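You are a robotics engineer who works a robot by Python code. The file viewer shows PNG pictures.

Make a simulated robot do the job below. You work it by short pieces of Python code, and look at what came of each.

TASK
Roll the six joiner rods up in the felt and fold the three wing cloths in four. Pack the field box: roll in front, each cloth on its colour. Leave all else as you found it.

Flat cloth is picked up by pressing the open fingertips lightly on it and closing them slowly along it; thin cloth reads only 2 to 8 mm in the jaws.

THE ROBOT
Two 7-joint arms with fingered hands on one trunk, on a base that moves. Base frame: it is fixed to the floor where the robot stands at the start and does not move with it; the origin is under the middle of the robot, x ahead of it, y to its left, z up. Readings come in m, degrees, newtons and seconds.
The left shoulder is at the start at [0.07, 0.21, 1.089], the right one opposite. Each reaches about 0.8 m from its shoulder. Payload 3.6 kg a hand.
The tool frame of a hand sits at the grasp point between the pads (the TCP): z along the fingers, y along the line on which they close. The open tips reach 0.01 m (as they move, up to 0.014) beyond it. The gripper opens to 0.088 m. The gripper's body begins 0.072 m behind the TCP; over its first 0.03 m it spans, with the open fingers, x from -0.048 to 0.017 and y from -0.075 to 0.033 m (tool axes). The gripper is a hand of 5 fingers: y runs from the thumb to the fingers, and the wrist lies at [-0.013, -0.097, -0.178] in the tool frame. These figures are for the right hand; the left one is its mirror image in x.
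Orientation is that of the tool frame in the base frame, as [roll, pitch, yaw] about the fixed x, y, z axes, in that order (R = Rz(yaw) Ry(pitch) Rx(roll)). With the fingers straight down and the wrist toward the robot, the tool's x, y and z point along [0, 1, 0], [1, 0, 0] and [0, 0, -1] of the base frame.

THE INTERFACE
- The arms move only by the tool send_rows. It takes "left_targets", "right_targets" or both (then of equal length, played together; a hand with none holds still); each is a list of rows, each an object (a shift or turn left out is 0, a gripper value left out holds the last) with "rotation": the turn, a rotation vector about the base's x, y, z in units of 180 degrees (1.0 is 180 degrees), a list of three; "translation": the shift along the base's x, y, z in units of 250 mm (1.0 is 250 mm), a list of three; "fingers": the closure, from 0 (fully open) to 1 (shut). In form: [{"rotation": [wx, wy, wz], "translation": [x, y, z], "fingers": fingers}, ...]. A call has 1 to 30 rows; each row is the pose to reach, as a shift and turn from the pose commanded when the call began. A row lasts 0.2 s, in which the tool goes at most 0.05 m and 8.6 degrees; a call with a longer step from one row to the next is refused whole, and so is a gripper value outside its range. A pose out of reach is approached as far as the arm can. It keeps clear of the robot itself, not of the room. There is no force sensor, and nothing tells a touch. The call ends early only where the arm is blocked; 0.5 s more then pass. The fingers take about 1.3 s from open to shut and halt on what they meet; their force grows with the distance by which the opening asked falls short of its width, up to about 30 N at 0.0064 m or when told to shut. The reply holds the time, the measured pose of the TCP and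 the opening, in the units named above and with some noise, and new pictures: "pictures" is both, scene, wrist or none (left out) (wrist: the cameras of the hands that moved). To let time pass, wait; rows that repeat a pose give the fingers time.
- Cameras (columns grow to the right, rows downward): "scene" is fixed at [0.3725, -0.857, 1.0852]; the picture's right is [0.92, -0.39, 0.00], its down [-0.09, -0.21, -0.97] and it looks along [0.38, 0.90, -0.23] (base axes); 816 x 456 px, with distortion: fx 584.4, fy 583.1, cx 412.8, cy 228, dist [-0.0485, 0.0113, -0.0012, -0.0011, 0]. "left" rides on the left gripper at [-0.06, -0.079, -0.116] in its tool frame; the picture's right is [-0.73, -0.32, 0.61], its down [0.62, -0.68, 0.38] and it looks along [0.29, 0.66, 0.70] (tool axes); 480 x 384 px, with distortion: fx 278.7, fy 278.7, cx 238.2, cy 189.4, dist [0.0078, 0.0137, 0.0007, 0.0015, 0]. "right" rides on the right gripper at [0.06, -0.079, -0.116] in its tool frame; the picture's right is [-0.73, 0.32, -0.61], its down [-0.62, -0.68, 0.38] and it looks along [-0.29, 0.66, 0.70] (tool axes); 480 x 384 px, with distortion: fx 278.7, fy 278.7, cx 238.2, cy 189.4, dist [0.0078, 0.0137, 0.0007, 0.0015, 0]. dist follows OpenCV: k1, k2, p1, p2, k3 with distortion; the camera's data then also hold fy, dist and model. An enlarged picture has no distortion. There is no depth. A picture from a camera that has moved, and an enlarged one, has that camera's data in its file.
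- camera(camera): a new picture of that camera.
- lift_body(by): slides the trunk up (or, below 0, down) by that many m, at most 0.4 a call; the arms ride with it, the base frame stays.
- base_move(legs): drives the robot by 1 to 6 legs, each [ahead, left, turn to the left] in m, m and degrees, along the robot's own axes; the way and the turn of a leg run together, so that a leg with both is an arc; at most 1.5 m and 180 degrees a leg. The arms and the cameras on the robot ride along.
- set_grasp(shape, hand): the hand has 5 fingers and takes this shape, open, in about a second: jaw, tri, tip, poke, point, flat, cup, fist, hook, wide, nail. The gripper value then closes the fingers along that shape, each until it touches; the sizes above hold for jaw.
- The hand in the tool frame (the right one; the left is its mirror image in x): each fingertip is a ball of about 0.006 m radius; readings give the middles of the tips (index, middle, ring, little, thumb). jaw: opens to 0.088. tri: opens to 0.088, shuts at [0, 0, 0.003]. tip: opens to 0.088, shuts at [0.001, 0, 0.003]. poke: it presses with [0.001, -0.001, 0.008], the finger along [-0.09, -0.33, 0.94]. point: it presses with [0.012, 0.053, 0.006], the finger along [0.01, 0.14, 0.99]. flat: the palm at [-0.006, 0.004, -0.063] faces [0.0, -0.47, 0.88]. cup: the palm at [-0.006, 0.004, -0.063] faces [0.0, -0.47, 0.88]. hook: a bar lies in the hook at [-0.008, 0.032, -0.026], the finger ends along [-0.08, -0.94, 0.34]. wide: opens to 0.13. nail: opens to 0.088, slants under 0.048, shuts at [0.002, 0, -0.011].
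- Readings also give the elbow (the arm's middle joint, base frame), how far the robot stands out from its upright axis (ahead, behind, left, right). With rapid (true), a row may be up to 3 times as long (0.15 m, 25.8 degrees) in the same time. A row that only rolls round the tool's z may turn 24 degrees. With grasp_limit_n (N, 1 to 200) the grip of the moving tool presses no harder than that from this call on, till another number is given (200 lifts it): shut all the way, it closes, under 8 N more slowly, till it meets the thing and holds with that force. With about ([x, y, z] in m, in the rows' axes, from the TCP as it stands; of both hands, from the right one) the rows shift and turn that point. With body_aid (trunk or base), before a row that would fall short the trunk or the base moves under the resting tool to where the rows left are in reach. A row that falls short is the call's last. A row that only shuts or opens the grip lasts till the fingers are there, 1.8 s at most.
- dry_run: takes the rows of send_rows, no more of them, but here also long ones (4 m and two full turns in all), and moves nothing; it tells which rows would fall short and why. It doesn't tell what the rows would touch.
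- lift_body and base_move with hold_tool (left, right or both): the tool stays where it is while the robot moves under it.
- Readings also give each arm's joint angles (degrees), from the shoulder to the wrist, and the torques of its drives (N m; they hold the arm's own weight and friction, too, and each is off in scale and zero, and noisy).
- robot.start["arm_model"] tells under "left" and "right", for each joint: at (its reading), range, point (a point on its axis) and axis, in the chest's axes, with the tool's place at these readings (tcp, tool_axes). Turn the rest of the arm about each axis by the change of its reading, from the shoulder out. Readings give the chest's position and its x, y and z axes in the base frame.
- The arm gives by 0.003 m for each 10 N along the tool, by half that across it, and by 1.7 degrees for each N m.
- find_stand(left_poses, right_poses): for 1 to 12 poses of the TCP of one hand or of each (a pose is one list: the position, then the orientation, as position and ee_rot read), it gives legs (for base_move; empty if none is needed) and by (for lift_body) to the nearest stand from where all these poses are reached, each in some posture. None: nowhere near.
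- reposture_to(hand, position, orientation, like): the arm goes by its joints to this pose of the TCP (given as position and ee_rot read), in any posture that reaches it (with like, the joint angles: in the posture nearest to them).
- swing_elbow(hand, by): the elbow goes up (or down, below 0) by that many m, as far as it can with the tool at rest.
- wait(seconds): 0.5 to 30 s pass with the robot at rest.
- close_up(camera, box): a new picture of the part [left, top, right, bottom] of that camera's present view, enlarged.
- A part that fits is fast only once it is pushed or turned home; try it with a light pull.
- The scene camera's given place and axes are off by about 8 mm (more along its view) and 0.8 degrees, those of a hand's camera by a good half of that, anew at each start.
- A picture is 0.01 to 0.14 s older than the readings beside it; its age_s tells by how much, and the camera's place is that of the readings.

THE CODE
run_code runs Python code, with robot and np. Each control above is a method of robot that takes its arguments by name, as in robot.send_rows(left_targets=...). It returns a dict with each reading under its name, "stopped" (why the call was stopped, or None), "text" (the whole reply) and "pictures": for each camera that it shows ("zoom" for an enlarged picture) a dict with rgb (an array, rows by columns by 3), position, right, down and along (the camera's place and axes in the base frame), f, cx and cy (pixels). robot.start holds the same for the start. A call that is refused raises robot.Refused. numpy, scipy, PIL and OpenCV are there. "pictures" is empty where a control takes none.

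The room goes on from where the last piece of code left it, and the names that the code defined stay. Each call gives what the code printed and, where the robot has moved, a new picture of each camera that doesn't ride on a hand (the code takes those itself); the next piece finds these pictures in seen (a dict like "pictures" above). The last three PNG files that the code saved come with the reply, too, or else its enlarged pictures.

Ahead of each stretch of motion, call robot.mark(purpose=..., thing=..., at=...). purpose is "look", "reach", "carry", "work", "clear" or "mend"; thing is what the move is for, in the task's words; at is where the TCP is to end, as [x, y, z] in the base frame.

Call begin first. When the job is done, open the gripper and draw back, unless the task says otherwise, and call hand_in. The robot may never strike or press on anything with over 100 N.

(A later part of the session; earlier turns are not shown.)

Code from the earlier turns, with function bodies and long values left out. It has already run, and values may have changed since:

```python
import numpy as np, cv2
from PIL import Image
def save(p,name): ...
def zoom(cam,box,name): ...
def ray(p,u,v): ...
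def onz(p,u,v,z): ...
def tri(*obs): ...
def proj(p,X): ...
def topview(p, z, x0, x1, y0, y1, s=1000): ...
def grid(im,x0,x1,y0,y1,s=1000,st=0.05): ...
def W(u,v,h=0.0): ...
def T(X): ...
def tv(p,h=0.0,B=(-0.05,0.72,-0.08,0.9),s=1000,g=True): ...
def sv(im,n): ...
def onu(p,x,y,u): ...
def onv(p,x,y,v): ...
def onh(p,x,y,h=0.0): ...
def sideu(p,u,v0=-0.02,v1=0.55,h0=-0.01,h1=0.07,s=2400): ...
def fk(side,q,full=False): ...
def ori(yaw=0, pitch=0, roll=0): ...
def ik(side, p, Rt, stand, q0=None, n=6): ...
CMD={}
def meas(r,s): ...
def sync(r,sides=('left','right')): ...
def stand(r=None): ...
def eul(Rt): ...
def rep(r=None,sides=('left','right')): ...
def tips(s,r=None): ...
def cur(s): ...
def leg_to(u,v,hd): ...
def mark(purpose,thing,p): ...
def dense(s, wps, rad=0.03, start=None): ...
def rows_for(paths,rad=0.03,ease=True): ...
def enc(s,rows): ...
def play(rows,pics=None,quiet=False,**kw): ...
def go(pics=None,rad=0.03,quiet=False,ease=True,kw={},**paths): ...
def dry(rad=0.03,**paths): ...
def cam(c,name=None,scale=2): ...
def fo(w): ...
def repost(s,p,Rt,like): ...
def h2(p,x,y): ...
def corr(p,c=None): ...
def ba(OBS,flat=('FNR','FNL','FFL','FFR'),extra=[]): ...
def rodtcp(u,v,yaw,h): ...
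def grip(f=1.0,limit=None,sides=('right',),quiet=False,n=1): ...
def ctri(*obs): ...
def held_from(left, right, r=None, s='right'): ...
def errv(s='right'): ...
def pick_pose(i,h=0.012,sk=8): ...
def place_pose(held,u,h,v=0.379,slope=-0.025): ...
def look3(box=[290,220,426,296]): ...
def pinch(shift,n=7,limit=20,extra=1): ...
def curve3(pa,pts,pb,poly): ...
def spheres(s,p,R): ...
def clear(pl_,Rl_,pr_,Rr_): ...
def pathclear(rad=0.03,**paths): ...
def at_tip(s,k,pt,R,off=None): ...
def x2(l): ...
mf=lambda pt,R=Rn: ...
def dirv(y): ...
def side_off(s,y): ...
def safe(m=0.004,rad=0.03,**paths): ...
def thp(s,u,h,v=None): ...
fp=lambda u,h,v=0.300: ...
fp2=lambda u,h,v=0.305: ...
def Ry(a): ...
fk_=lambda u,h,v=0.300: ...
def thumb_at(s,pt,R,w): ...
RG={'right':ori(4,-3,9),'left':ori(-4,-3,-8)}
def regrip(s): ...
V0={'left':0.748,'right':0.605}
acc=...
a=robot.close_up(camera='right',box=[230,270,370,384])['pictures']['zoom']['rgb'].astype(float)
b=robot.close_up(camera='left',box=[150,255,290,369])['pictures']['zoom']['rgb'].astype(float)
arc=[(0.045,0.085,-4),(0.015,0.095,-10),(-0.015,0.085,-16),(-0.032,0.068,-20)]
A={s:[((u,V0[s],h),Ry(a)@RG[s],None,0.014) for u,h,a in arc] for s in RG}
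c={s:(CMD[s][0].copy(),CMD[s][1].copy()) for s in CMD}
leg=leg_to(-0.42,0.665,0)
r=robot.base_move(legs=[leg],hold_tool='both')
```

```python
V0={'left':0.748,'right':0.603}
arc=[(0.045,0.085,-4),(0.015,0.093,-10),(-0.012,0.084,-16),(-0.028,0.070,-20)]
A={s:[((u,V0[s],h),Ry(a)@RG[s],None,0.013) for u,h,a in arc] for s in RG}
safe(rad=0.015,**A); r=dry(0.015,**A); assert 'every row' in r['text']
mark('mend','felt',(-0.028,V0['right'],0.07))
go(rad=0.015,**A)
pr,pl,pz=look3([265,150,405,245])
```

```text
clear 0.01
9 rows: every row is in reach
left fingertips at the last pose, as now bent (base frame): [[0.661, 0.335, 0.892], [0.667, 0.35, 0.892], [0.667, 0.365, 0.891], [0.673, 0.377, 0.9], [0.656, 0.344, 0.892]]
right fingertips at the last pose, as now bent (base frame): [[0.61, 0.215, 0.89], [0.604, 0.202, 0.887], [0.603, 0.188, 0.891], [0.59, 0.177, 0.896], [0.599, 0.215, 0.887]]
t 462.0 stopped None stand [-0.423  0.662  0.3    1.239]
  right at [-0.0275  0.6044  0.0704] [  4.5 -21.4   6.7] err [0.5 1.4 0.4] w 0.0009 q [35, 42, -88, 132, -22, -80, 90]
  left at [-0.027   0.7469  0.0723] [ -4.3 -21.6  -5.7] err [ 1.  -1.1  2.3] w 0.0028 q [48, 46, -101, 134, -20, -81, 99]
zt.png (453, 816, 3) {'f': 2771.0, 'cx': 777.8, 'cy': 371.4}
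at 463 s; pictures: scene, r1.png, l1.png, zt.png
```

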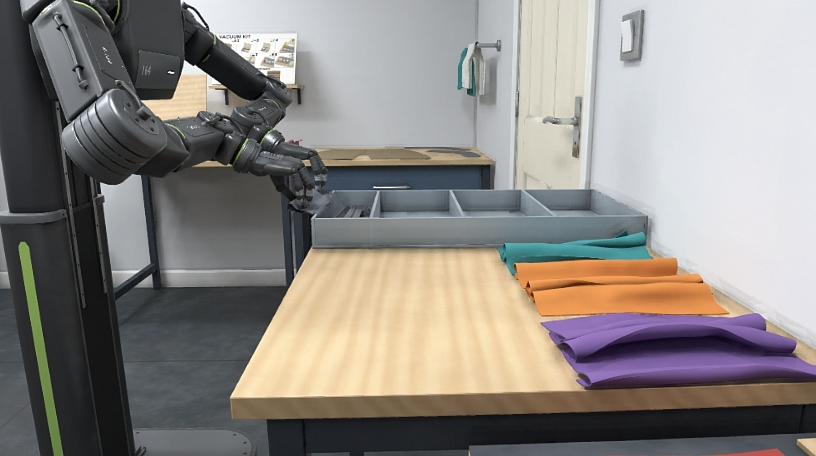

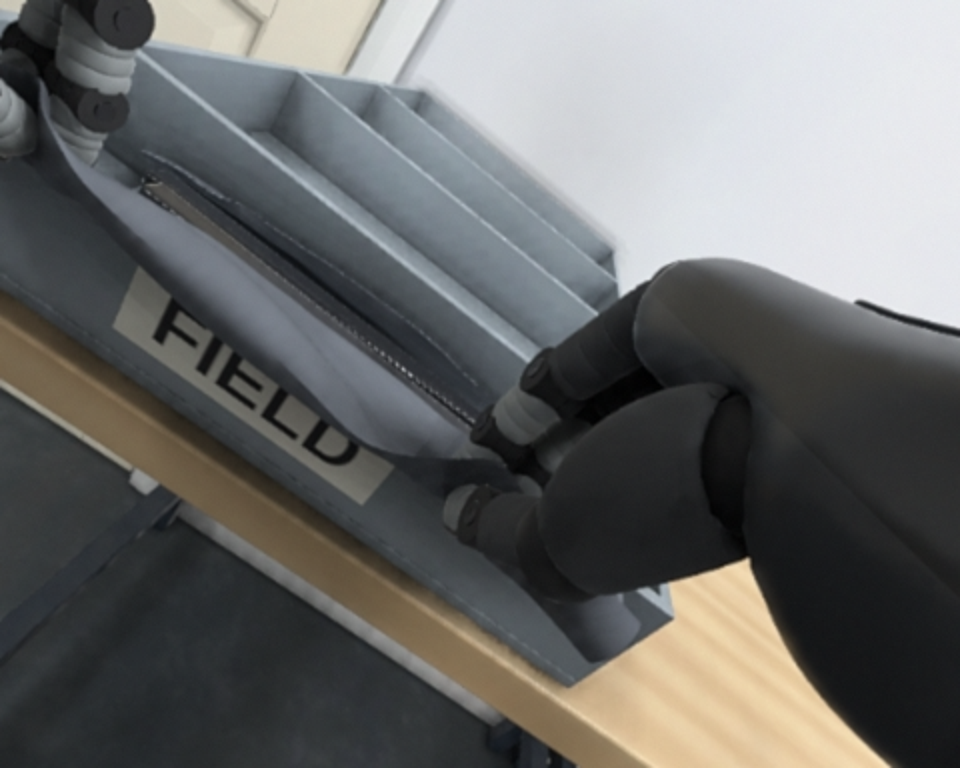

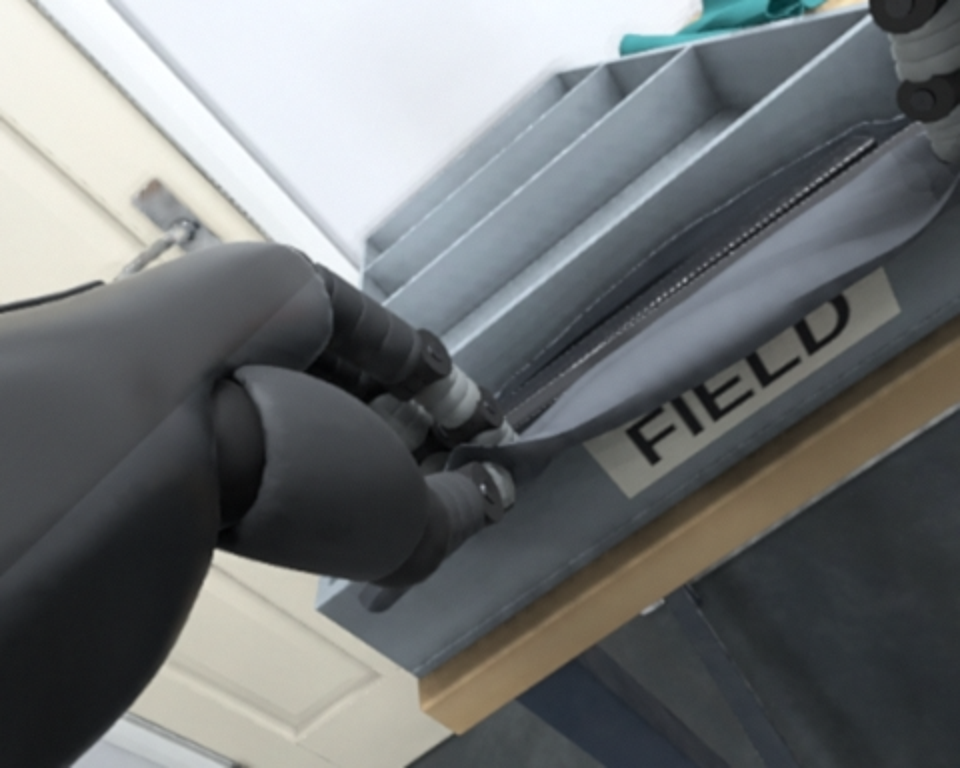

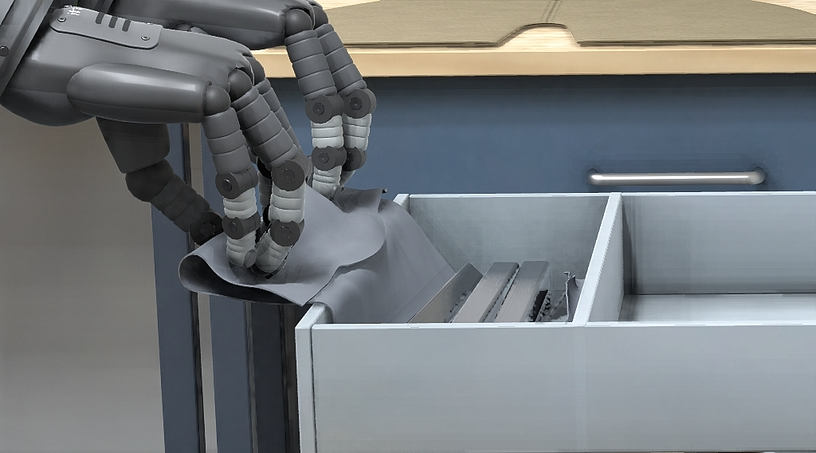

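```python
A={s:[((-0.036,V0[s],0.070),None,fo(0.022),0.003),((-0.034,V0[s],0.105),Ry(-14)@RG[s],fo(0.03),0.02),((0.035,V0[s],0.115),Ry(4)@RG[s],fo(0.03),0.03),((0.075,V0[s],0.105),Ry(8)@RG[s],fo(0.03),0.03)] for s in RG}
safe(rad=0.015,**A); r=dry(0.015,**A); assert 'every row' in r['text']
mark('reach','inner flap of the felt',(0.085,V0['right'],0.03))
go(rad=0.015,**A)
pr,pl,pz=look3([265,150,405,245])
```

```text
clear 0.01
9 rows: left hand would fall short: row 6, 7, 8, 9 (row 6: the arm would meet the robot's body; short by 0.014 m and 4.0 degrees; another posture of the arm reaches the last pose; with body_aid the robot looks for a place from which the rows are in reach)
right hand would fall short: row 6, 7, 8, 9 (row 6: the arm would meet the robot's body; short by 0.012 m and 3.0 degrees; another posture of the arm reaches the last pose; with body_aid the robot looks for a place from which the rows are in reach)
left fingertips at the last pose, as now bent (base frame): [[0.756, 0.296, 0.923], [0.762, 0.312, 0.923], [0.762, 0.327, 0.925], [0.772, 0.337, 0.932], [0.752, 0.306, 0.927]]
right fingertips at the las
Traceback (most recent call last):
  File "code154", line 2, in <module>
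    safe(rad=0.015,**A); r=dry(0.015,**A); assert 'every row' in r['text']
                                                  ^^^^^^^^^^^^^^^^^^^^^^^^
AssertionError
at 463 s; pictures: scene
```

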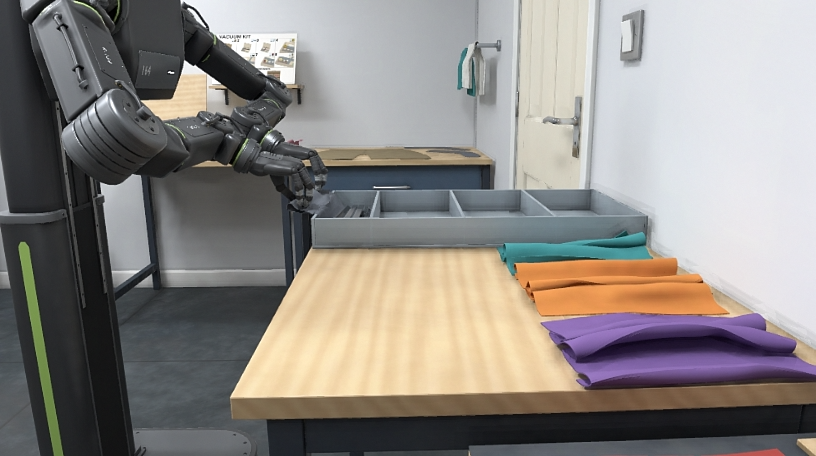

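```python
V1={'left':0.757,'right':0.592}
RH={'left':ori(-6,0,-9),'right':ori(6,0,9)}
A={s:[((-0.036,V0[s],0.070),None,fo(0.022),0.003),((-0.030,V1[s],0.105),Ry(-18)@RH[s],fo(0.03),0.02),((0.035,V1[s],0.115),Ry(0)@RH[s],fo(0.03),0.03),((0.075,V1[s],0.105),Ry(6)@RH[s],fo(0.03),0.03)] for s in RG}
safe(rad=0.015,**A); r=dry(0.015,**A); assert 'every row' in r['text']
mark('reach','inner flap of the felt',(0.085,V0['right'],0.03))
go(rad=0.015,**A)
pr,pl,pz=look3([265,150,405,245])
```

```text
clear 0.01
9 rows: every row is in reach
left fingertips at the last pose, as now bent (base frame): [[0.76, 0.304, 0.923], [0.765, 0.32, 0.923], [0.766, 0.335, 0.924], [0.776, 0.345, 0.931], [0.755, 0.314, 0.927]]
right fingertips at the last pose, as now bent (base frame): [[0.701, 0.167, 0.922], [0.694, 0.154, 0.92], [0.695, 0.14, 0.921], [0.684, 0.128, 0.929], [0.689, 0.166, 0.925]]
t 466.1 stopped None stand [-0.423  0.662  0.3    1.238]
  right at [0.0747 0.5933 0.1032] [6.1 5.8 9.4] err [-0.3  1.3 -1.8] w 0.0309 q [57, 39, -75, 112, 39, -72, 70]
  left at [0.0752 0.7556 0.1062] [-6.2  5.6 -9.7] err [ 0.2 -1.4  1.2] w 0.028 q [62, 44, -81, 113, 42, -67, 71]
zt.png (453, 816, 3) {'f': 2771.0, 'cx': 777.8, 'cy': 371.4}
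at 466 s; pictures: scene, r1.png, l1.png, zt.png
```

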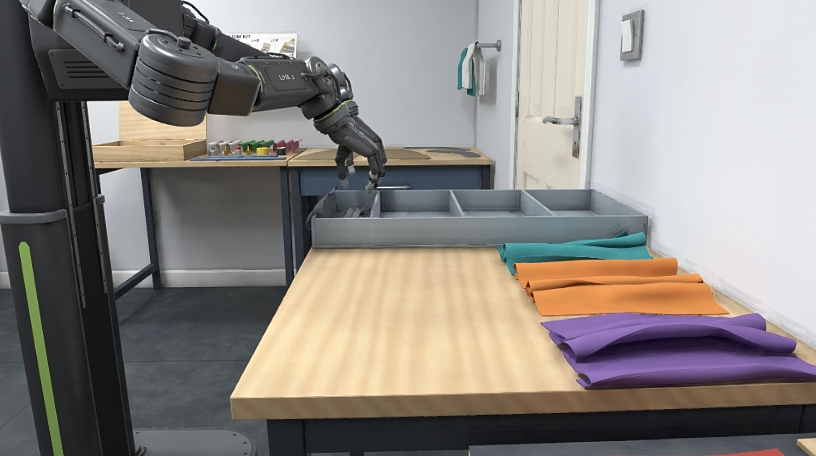

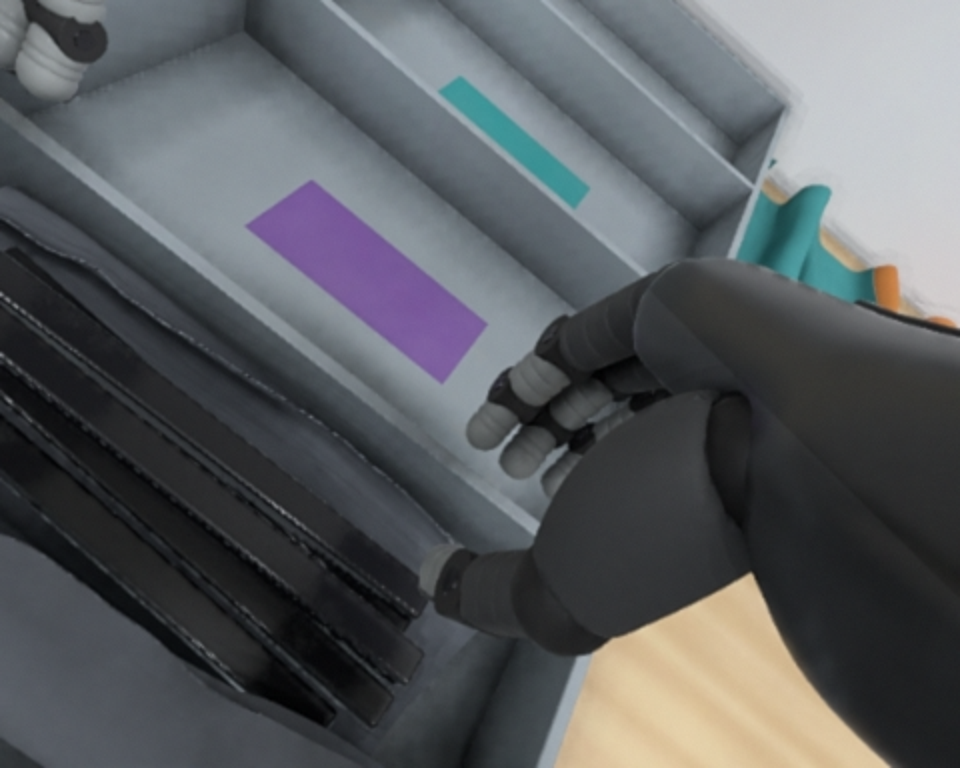

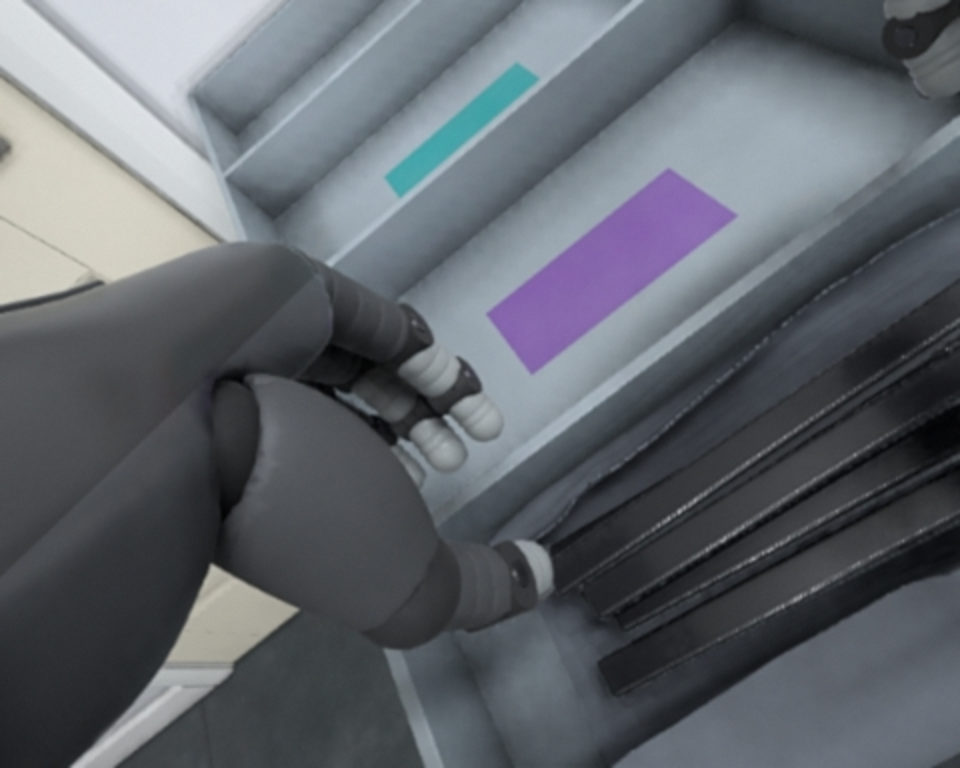

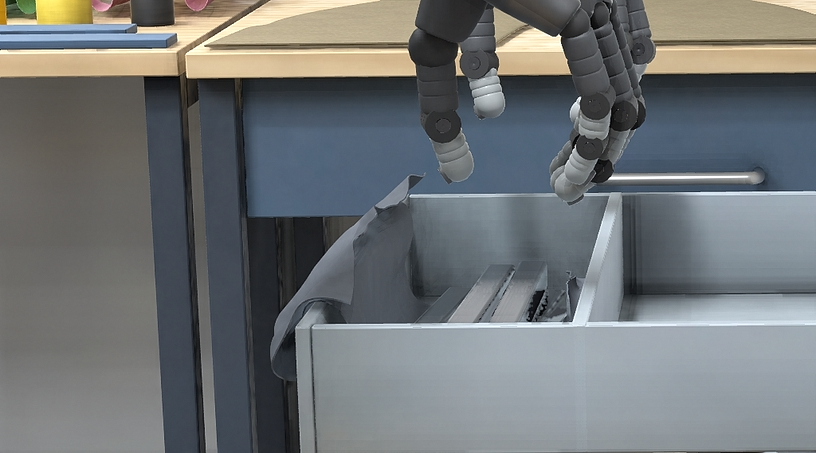

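```python
print(cur('left'),cur('right'))
pr=cam('right','r.png'); pl=cam('left','l.png'); ps=cam('scene','s.png')
```

```text
(array([0.075, 0.757, 0.105]), array([[ 0.08632412,  0.9890738 , -0.11950382],
       [ 0.98227768, -0.10452846, -0.1555775 ],
       [-0.16636918, -0.10395585, -0.98056845]])) (array([0.075, 0.592, 0.105]), array([[-0.08632412,  0.9890738 , -0.11950382],
       [ 0.98227768,  0.10452846,  0.1555775 ],
       [ 0.16636918, -0.10395585, -0.98056845]]))
at 466 s; pictures: r.png, l.png, s.png
```

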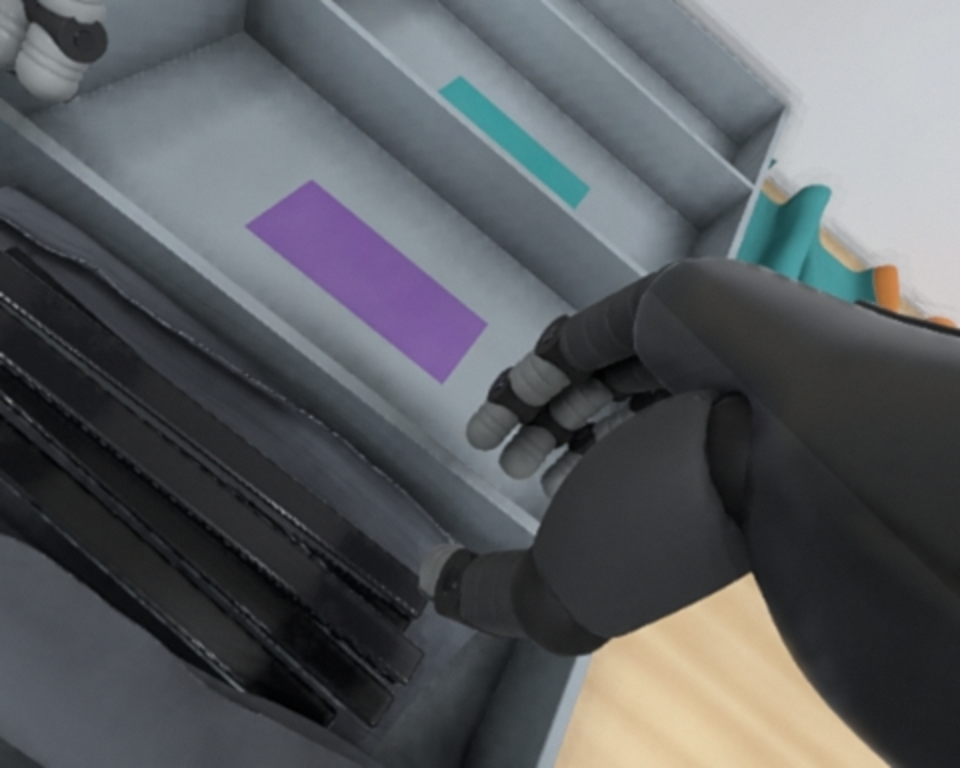

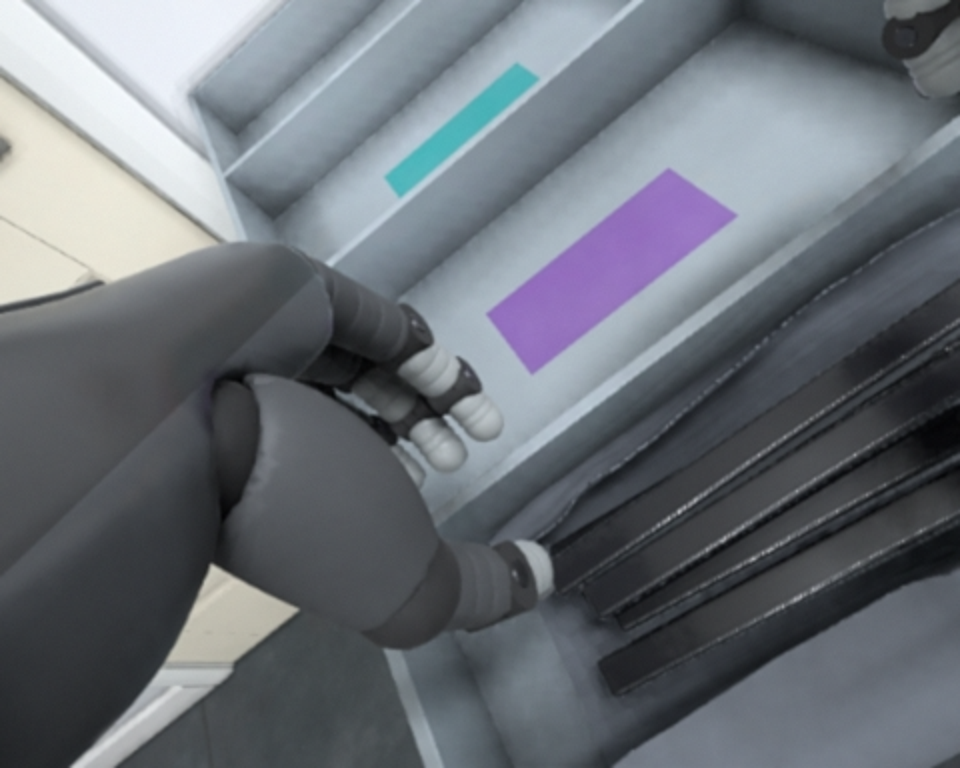

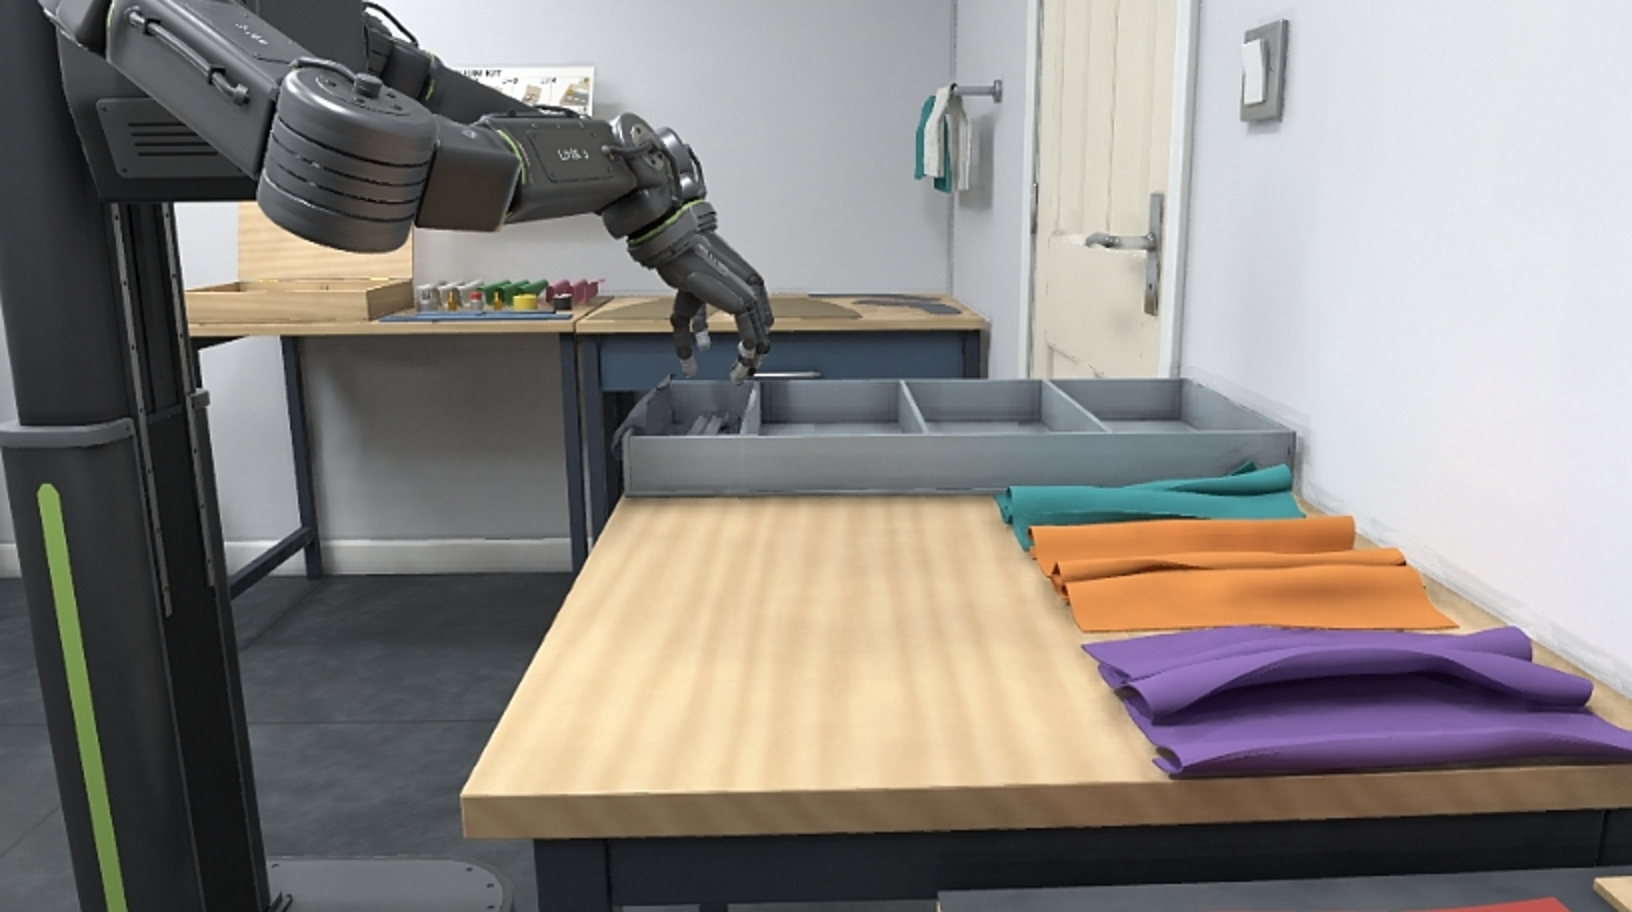

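```python
zr=zoom('right',[0,70,260,380],'zr.png'); zr['cam']='right'
zl=zoom('left',[220,70,480,380],'zl.png'); zl['cam']='left'
pts=[(30,235),(100,272),(150,312),(200,350),(290,405),(370,470),(430,525)]
poly=[(540,545),(580,490),(690,410),(750,350),(830,290),(960,200)]
for q in curve3(pr,pts,pl,poly): print(np.round(q[0],4),q[1])
```

```text
zr.png (384, 480, 3) {'f': 347.1, 'cx': 302.3, 'cy': 148.5}
zl.png (384, 480, 3) {'f': 347.0, 'cx': 177.6, 'cy': 148.5}
[0.0848 0.7581 0.0345] 0.0
[0.0975 0.7458 0.0138] 0.0
[ 0.1062  0.7322 -0.0099] 1.2
[ 0.106   0.7058 -0.0097] 0.9
[ 1.068e-01  6.595e-01 -2.000e-04] 0.0
[0.0674 0.6192 0.0908] 2.9
[0.0832 0.5879 0.0459] 6.1
at 466 s; pictures: zr.png, zl.png
```

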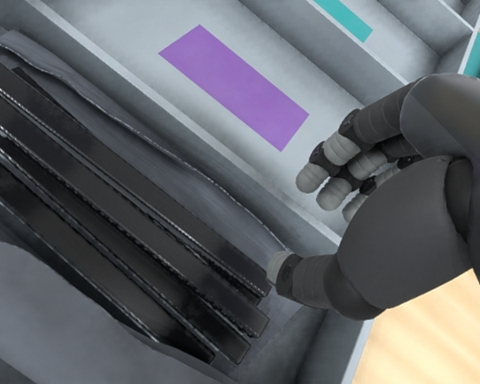

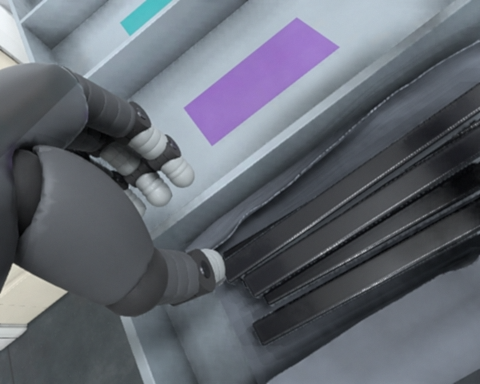

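```python
def zz(c,box,name,sc=2):
    p=robot.close_up(camera=c,box=box)['pictures']['zoom']; p['cam']=c
    a=p['rgb'].astype(float)/255
    a=(np.clip(a*1.5,0,1)**0.7*255).astype(np.uint8)
    im=Image.fromarray(a); im.resize((im.width*sc,im.height*sc),Image.BICUBIC).save(name); return p
z1=zz('right',[110,230,290,374],'z1.png')
z2=zz('left',[220,210,400,354],'z2.png')
z3=zz('right',[0,70,180,214],'z3.png')
for x,y in [(30,235),(100,272),(150,312),(200,350),(290,405),(370,470),(430,525)]:
    print([np.round(onh(corr(pr),x/2-.25,y/2-.25,h)[:2],4) for h in (0.015,0.025,0.035)])
print()
for x,y in [(540,545),(580,490),(690,410),(750,350),(830,290),(960,200)]:
    print([np.round(onh(corr(pl),x/2-.25,y/2-.25,h)[:2],4) for h in (0.015,0.025,0.035)])
```

```text
[array([0.0923, 0.7709]), array([0.0884, 0.7644]), array([0.0846, 0.7578])]
[array([0.097 , 0.7452]), array([0.093 , 0.7398]), array([0.0889, 0.7344])]
[array([0.0962, 0.7215]), array([0.0922, 0.7172]), array([0.0881, 0.7129])]
[array([0.0961, 0.6978]), array([0.092 , 0.6946]), array([0.088 , 0.6913])]
[array([0.1004, 0.6574]), array([0.0962, 0.656 ]), array([0.092 , 0.6546])]
[array([0.0989, 0.6153]), array([0.0947, 0.6158]), array([0.0906, 0.6163])]
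[array([0.0956, 0.5815]), array([0.0916, 0.5836]), array([0.0876, 0.5856])]

[array([0.0892, 0.7706]), array([0.0856, 0.7685]), array([0.082 , 0.7664])]
[array([0.0977, 0.744 ]), array([0.0937, 0.743 ]), array([0.0897, 0.7421])]
[array([0.0968, 0.689 ]), array([0.0928, 0.6905]), array([0.0889, 0.6921])]
[array([0.1018, 0.6555]), array([0.0976, 0.6586]), array([0.0934, 0.6616])]
[array([0.1018, 0.618 ]), array([0.0977, 0.6228]), array([0.0935, 0.6275])]
[array([0.0999, 0.5637]), array([0.0958, 0.5709]), array([0.0917, 0.5781])]
at 466 s; pictures: z1.png, z2.png, z3.png
```

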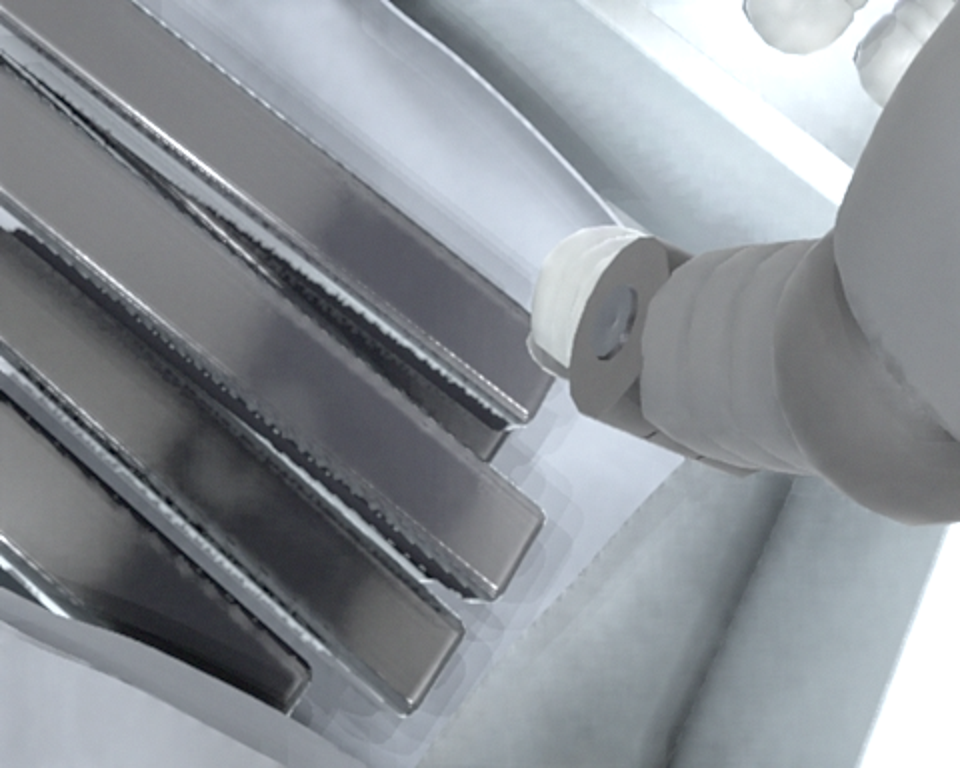

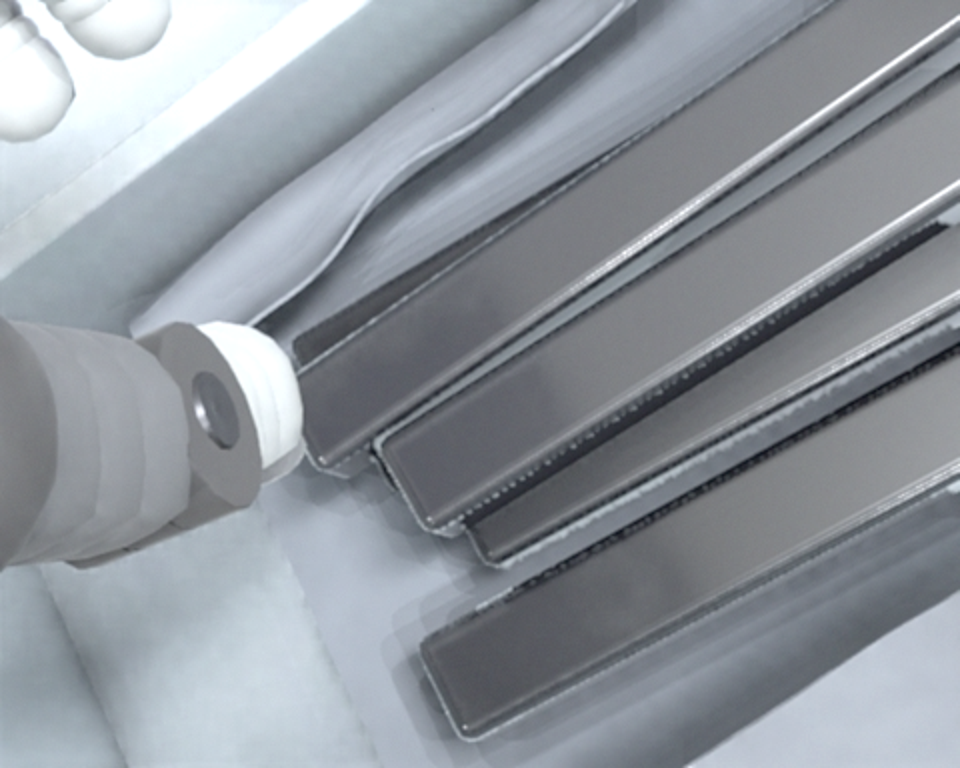

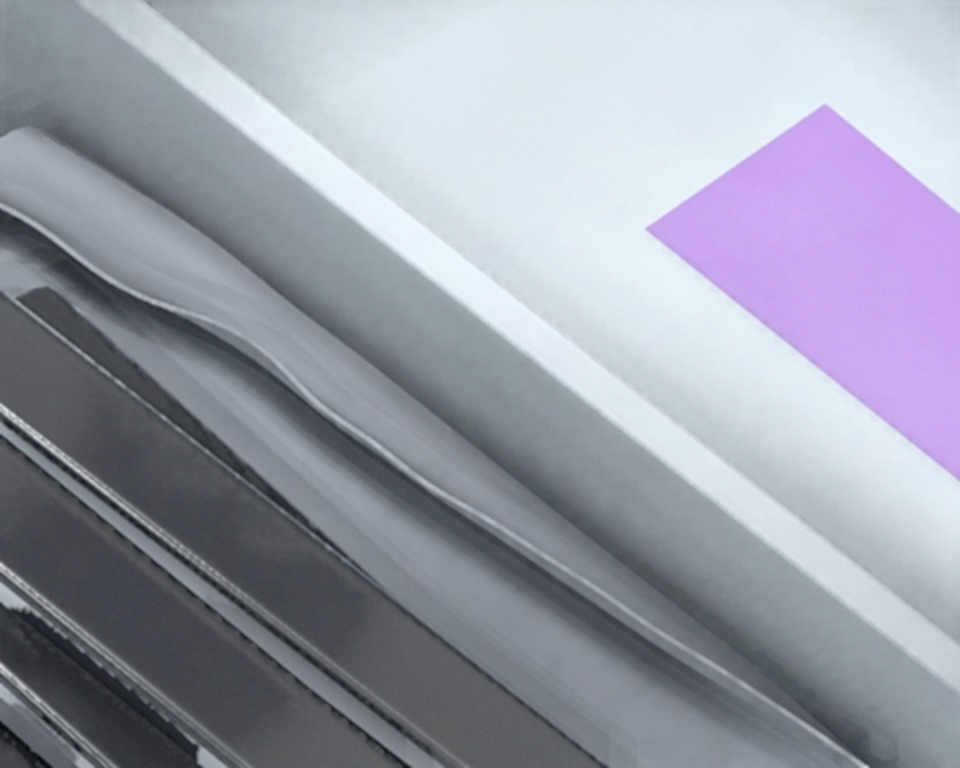

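```python
def t2(pa,a,pb,b):
    o1,d1=ray(corr(pa),a[0]/2-.25,a[1]/2-.25); o2,d2=ray(corr(pb),b[0]/2-.25,b[1]/2-.25)
    A=np.array([d1,-d2]).T; t=np.linalg.lstsq(A,o2-o1,rcond=None)[0]
    X1=o1+t[0]*d1; X2=o2+t[1]*d2
    return np.round(T((X1+X2)/2),4), round(np.linalg.norm(X1-X2),4)
print('fold end',t2(z3,(25,128),z2,(130,330)))
print('far bottom rod corner',t2(z3,(47,287),z2,(297,340)))
def oh(p,x,y,h): return np.round(onh(corr(p),x/2-.25,y/2-.25,h),4)
print('left ends')
for nm,xy,h in [('top far near-corner',(320,462),.031),('top far far-corner',(297,375),.031),('top2 far',(382,440),.031),('top2 near',(432,527),.031),('b2 near',(490,562),.019),('b1 far',(422,648),.019),('b1 near',(465,733),.019),('b4 far',(297,340),.019)]:
    print(nm,oh(z2,*xy,h))
print('right ends')
for nm,xy,h in [('top far near',(528,420),.031),('top far far',(555,375),.031),('top2 far',(543,517),.031),('top2 near',(497,593),.031),('b2 far',(462,632),.019),('b2 near',(410,710),.019),('b1 far',(310,672),.019)]:
    print(nm,oh(z1,*xy,h))
print('felt side', oh(z1,560,600,.007), oh(z1,680,465,.007), oh(z2,270,520,.007), oh(z2,350,720,.007))
print('rim', oh(z1,580,10,.052), oh(z1,840,205,.052), oh(z2,0,280,.052), oh(z2,380,0,.052), oh(z3,80,5,.052), oh(z3,950,685,.052))
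print(tips('left'),tips('right'))
```

```text
fold end (array([0.1007, 0.7879, 0.0198]), np.float64(0.0009))
far bottom rod corner (array([0.0839, 0.7661, 0.0199]), np.float64(0.0003))
left ends
top far near-corner [0.065  0.7702 0.031 ]
top far far-corner [0.0763 0.7666 0.031 ]
top2 far [0.0626 0.7614 0.031 ]
top2 near [0.0503 0.762  0.031 ]
b2 near [0.045  0.7601 0.019 ]
b1 far [0.0414 0.7741 0.019 ]
b1 near [0.0306 0.775  0.019 ]
b4 far [0.0844 0.7663 0.019 ]
right ends
top far near [0.0594 0.571  0.031 ]
top far far [0.0662 0.5708 0.031 ]
top2 far [0.0507 0.5628 0.031 ]
top2 near [0.0402 0.5634 0.031 ]
b2 far [0.036  0.5613 0.019 ]
b2 near [0.0254 0.5625 0.019 ]
b1 far [0.0226 0.5762 0.019 ]
felt side [0.0481 0.5472 0.007 ] [0.0734 0.5398 0.007 ] [0.069  0.7869 0.007 ] [0.041 0.791 0.007]
rim [0.1015 0.5988 0.052 ] [0.1022 0.5526 0.052 ] [0.1052 0.7916 0.052 ] [0.1036 0.725  0.052 ] [0.104 0.775 0.052] [0.103  0.6362 0.052 ]
[[0.0948 0.748  0.1018]
 [0.0963 0.7619 0.0993]
 [0.0986 0.7757 0.0997]
 [0.1029 0.7899 0.1077]
 [0.053  0.7568 0.1055]] [[0.0945 0.6014 0.0999]
 [0.0956 0.587  0.0967]
 [0.0975 0.5726 0.0977]
 [0.1019 0.5596 0.1054]
 [0.0537 0.5909 0.1037]]
at 466 s; pictures: none, as the robot has not moved
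```

```python
RR=ori(9,-4,8); RL=ori(-9,0,-8); w=0.03
vR,vL=0.594,0.742
def th(s,u,h,R,w=0.03,v=None): return thumb_at(s,(u,(vR if s=='right' else vL) if v is None else v,h),R,w)
P=dict(right=[(th('right',0.082,0.06,RR),RR,None,0.02),(th('right',0.082,0.020,RR),RR,None,0.012)],
       left=[(th('left',0.084,0.06,RL),RL,None,0.02),(th('left',0.0845,0.029,RL),RL,None,0.012)])
safe(rad=0.01,**P)
mark('reach','felt, inner edge',tuple(P['right'][-1][0]))
go(rad=0.01,**P)
print(tips('left'),tips('right'))
z1=zz('right',[110,170,330,346],'z1.png'); z2=zz('left',[150,170,370,346],'z2.png')
```

```text
clear 0.029
t 468.2 stopped None stand [-0.423  0.662  0.3    1.241]
  right at [0.1022 0.5988 0.0244] [ 9.1 -4.   7.8] err [-0.3  2.  -0.3] w 0.0309 q [48, 36, -78, 101, 19, -57, 71]
  left at [0.1038 0.7392 0.033 ] [-8.9  0.2 -7.8] err [-1.5  0.   0.7] w 0.028 q [56, 37, -84, 100, 29, -55, 70]
[[0.1233 0.7308 0.0303]
 [0.1258 0.7446 0.0283]
 [0.1287 0.7583 0.0293]
 [0.1329 0.772  0.0381]
 [0.0819 0.7416 0.0302]] [[0.1219 0.6079 0.0244]
 [0.1243 0.5936 0.0216]
 [0.1266 0.5794 0.0231]
 [0.1303 0.5666 0.0316]
 [0.0816 0.5953 0.0213]]
at 468 s; pictures: scene, z1.png, z2.png
```

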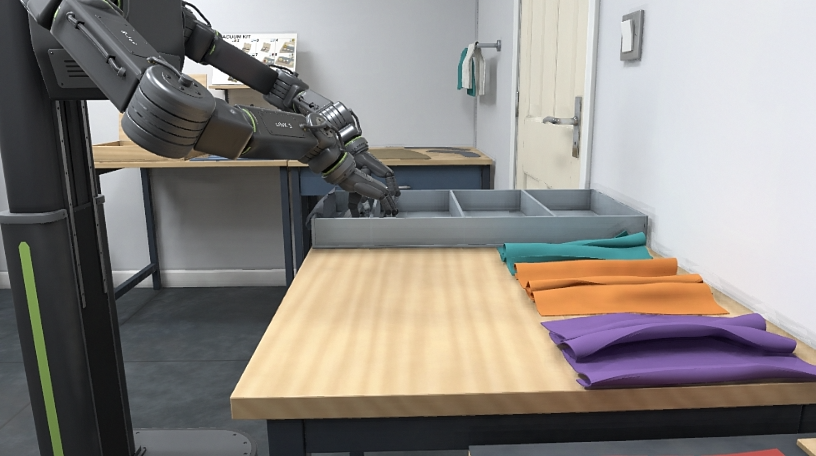

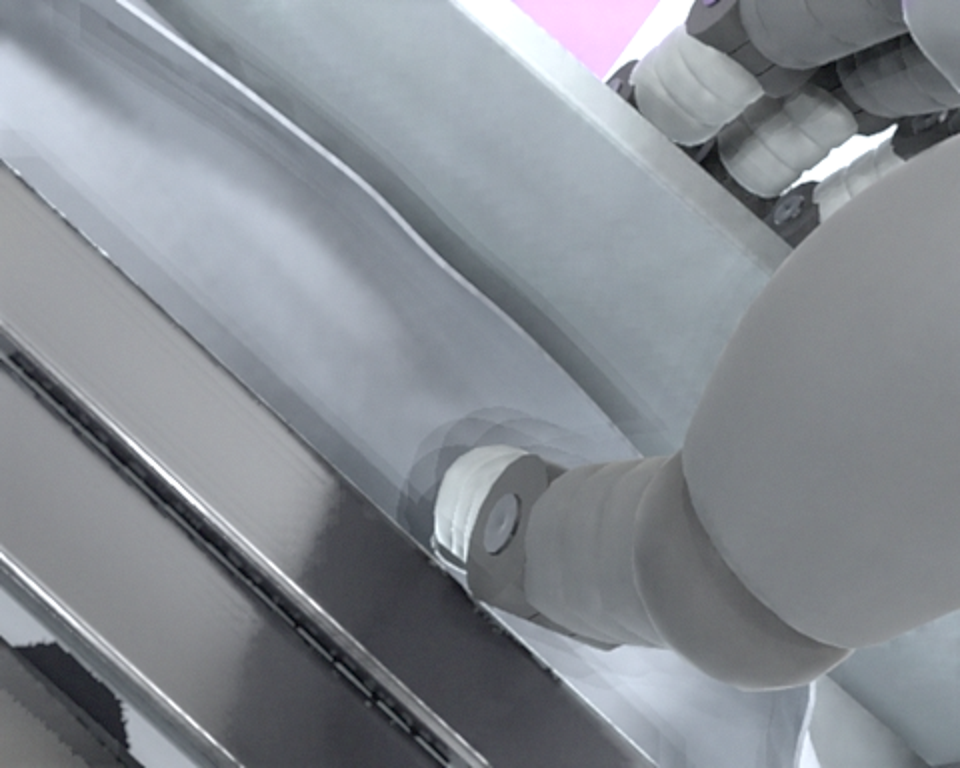

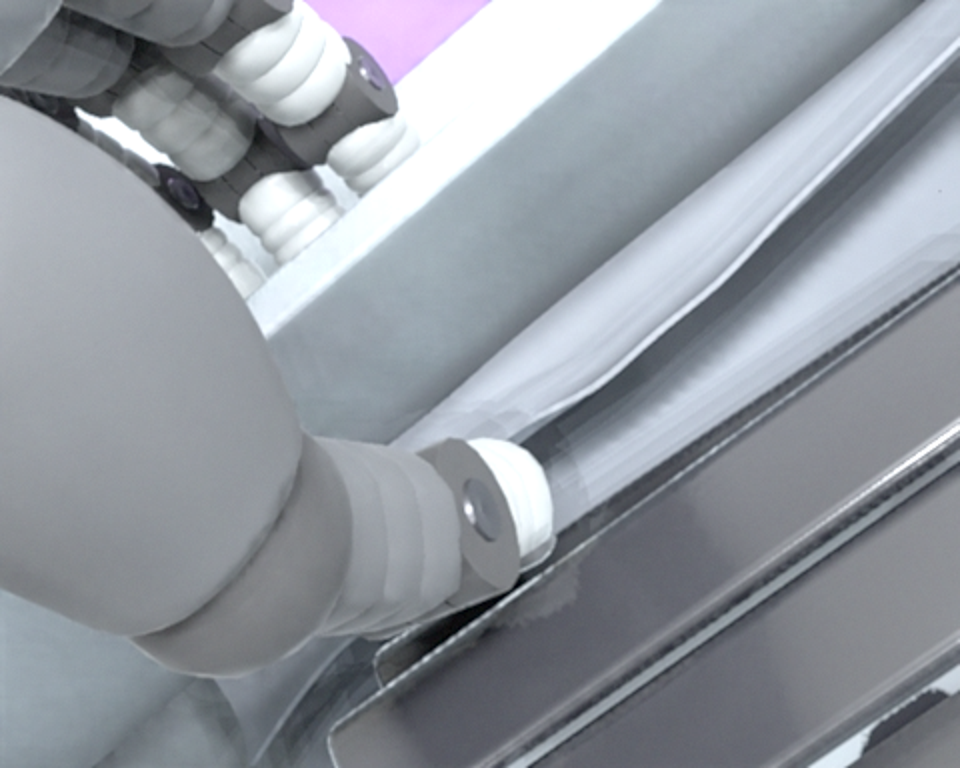

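```python
polyR=[(0,222),(30,235),(100,272),(150,312),(200,350),(290,405),(370,470),(430,525),(450,545)]
polyL=[(540,545),(555,528),(580,490),(690,410),(750,350),(830,290),(960,200)]
print('R'); 
for q in curve3(z1,[(130,10),(250,95),(360,180),(440,260),(530,340),(630,445)],pr,polyR): print(np.round(q[0],4),q[1])
print('L')
for q in curve3(z2,[(520,432),(600,385),(710,290),(800,195),(950,60)],pl,polyL): print(np.round(q[0],4),q[1])
print('fold silhouette on u=.101', [np.round(onu(corr(z2),x/2-.25,y/2-.25,0.1015),4) for x,y in [(400,435),(560,300),(750,150)]])
print('rim',oh(z1,460,10,.052),oh(z1,765,270,.052),oh(z2,270,335,.052),oh(z2,660,5,.052))
```

```text
R
[0.0966 0.6621 0.0226] 0.1
[0.0947 0.6448 0.0276] 0.0
[0.0925 0.6291 0.0317] 0.1
[0.0928 0.6165 0.0296] 0.1
[0.0906 0.6034 0.0321] 0.0
[0.0895 0.587  0.0306] 0.1
L
[ 0.1065  0.7438 -0.0073] 0.0
[ 0.1052  0.7305 -0.0097] 2.1
[ 0.1055  0.7095 -0.0097] 1.5
[0.1024 0.6919 0.0009] 0.0
[ 0.1088  0.6622 -0.0099] 1.3
fold silhouette on u=.101 [array([0.1015, 0.7504, 0.0228]), array([0.1015, 0.7241, 0.0224]), array([0.1015, 0.6944, 0.0202])]
rim [0.1023 0.6329 0.052 ] [0.1028 0.59   0.052 ] [0.1043 0.7485 0.052 ] [0.1032 0.6936 0.052 ]
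at 468 s; pictures: none, as the robot has not moved
```

```python
print(robot.camera(camera='left')['text'][:200])
print(T(corr(z2)['position']),T(corr(pl)['position']),T(corr(z1)['position']),T(corr(pr)['position']))
for xy in [(520,432),(600,385),(710,290),(800,195),(950,60)]:
    print([oh(z2,*xy,h)[:2] for h in (0.015,0.025,0.035)])
print('rod far edges',oh(z2,335,735,.031),oh(z2,600,540,.031),oh(z2,950,270,.031),oh(z2,378,660,.019))
print('R rods',oh(z1,5,165,.031),oh(z1,400,520,.031),oh(z1,650,760,.031))
```

```text
taken
[0.0245 0.7094 0.1556] [0.009  0.7236 0.2371] [0.01   0.629  0.1406] [0.0076 0.6267 0.2348]
[array([0.0953, 0.739 ]), array([0.0902, 0.7369]), array([0.0852, 0.7348])]
[array([0.0932, 0.7274]), array([0.0883, 0.7261]), array([0.0834, 0.7248])]
[array([0.0934, 0.7094]), array([0.0885, 0.7094]), array([0.0836, 0.7094])]
[array([0.0953, 0.6935]), array([0.0903, 0.6947]), array([0.0852, 0.6958])]
[array([0.0961, 0.6693]), array([0.091 , 0.6722]), array([0.0859, 0.675 ])]
rod far edges [0.0744 0.7707 0.031 ] [0.0723 0.7349 0.031 ] [0.0708 0.6904 0.031 ] [0.0828 0.7677 0.019 ]
R rods [0.0675 0.6553 0.031 ] [0.0653 0.6048 0.031 ] [0.0626 0.5714 0.031 ]
at 468 s; pictures: none, as the robot has not moved
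```

```python
P=dict(right=[(th('right',0.086,0.016,RR),RR,None,0.003),(th('right',0.091,0.0155,RR),RR,None,0.003)],
       left=[(th('left',0.086,0.0245,RL),RL,None,0.003),(th('left',0.091,0.019,RL),RL,None,0.003)])
go(rad=0.002,**P)
print(tips('left')[4],tips('right')[4])
z1=zz('right',[110,170,330,346],'z1.png'); z2=zz('left',[150,170,370,346],'z2.png')
```

```text
t 470.0 stopped None stand [-0.423  0.662  0.3    1.241]
  right at [0.1117 0.598  0.0185] [ 9.1 -4.   7.8] err [ 0.2  1.3 -1.7] w 0.0309 q [48, 34, -78, 98, 20, -55, 70]
  left at [0.1125 0.7397 0.0226] [-9.   0.  -7.8] err [0.6 0.5 0.3] w 0.028 q [55, 36, -85, 97, 28, -54, 70]
[0.0911 0.743  0.0201] [0.091  0.5946 0.0154]
at 470 s; pictures: scene, z1.png, z2.png
```

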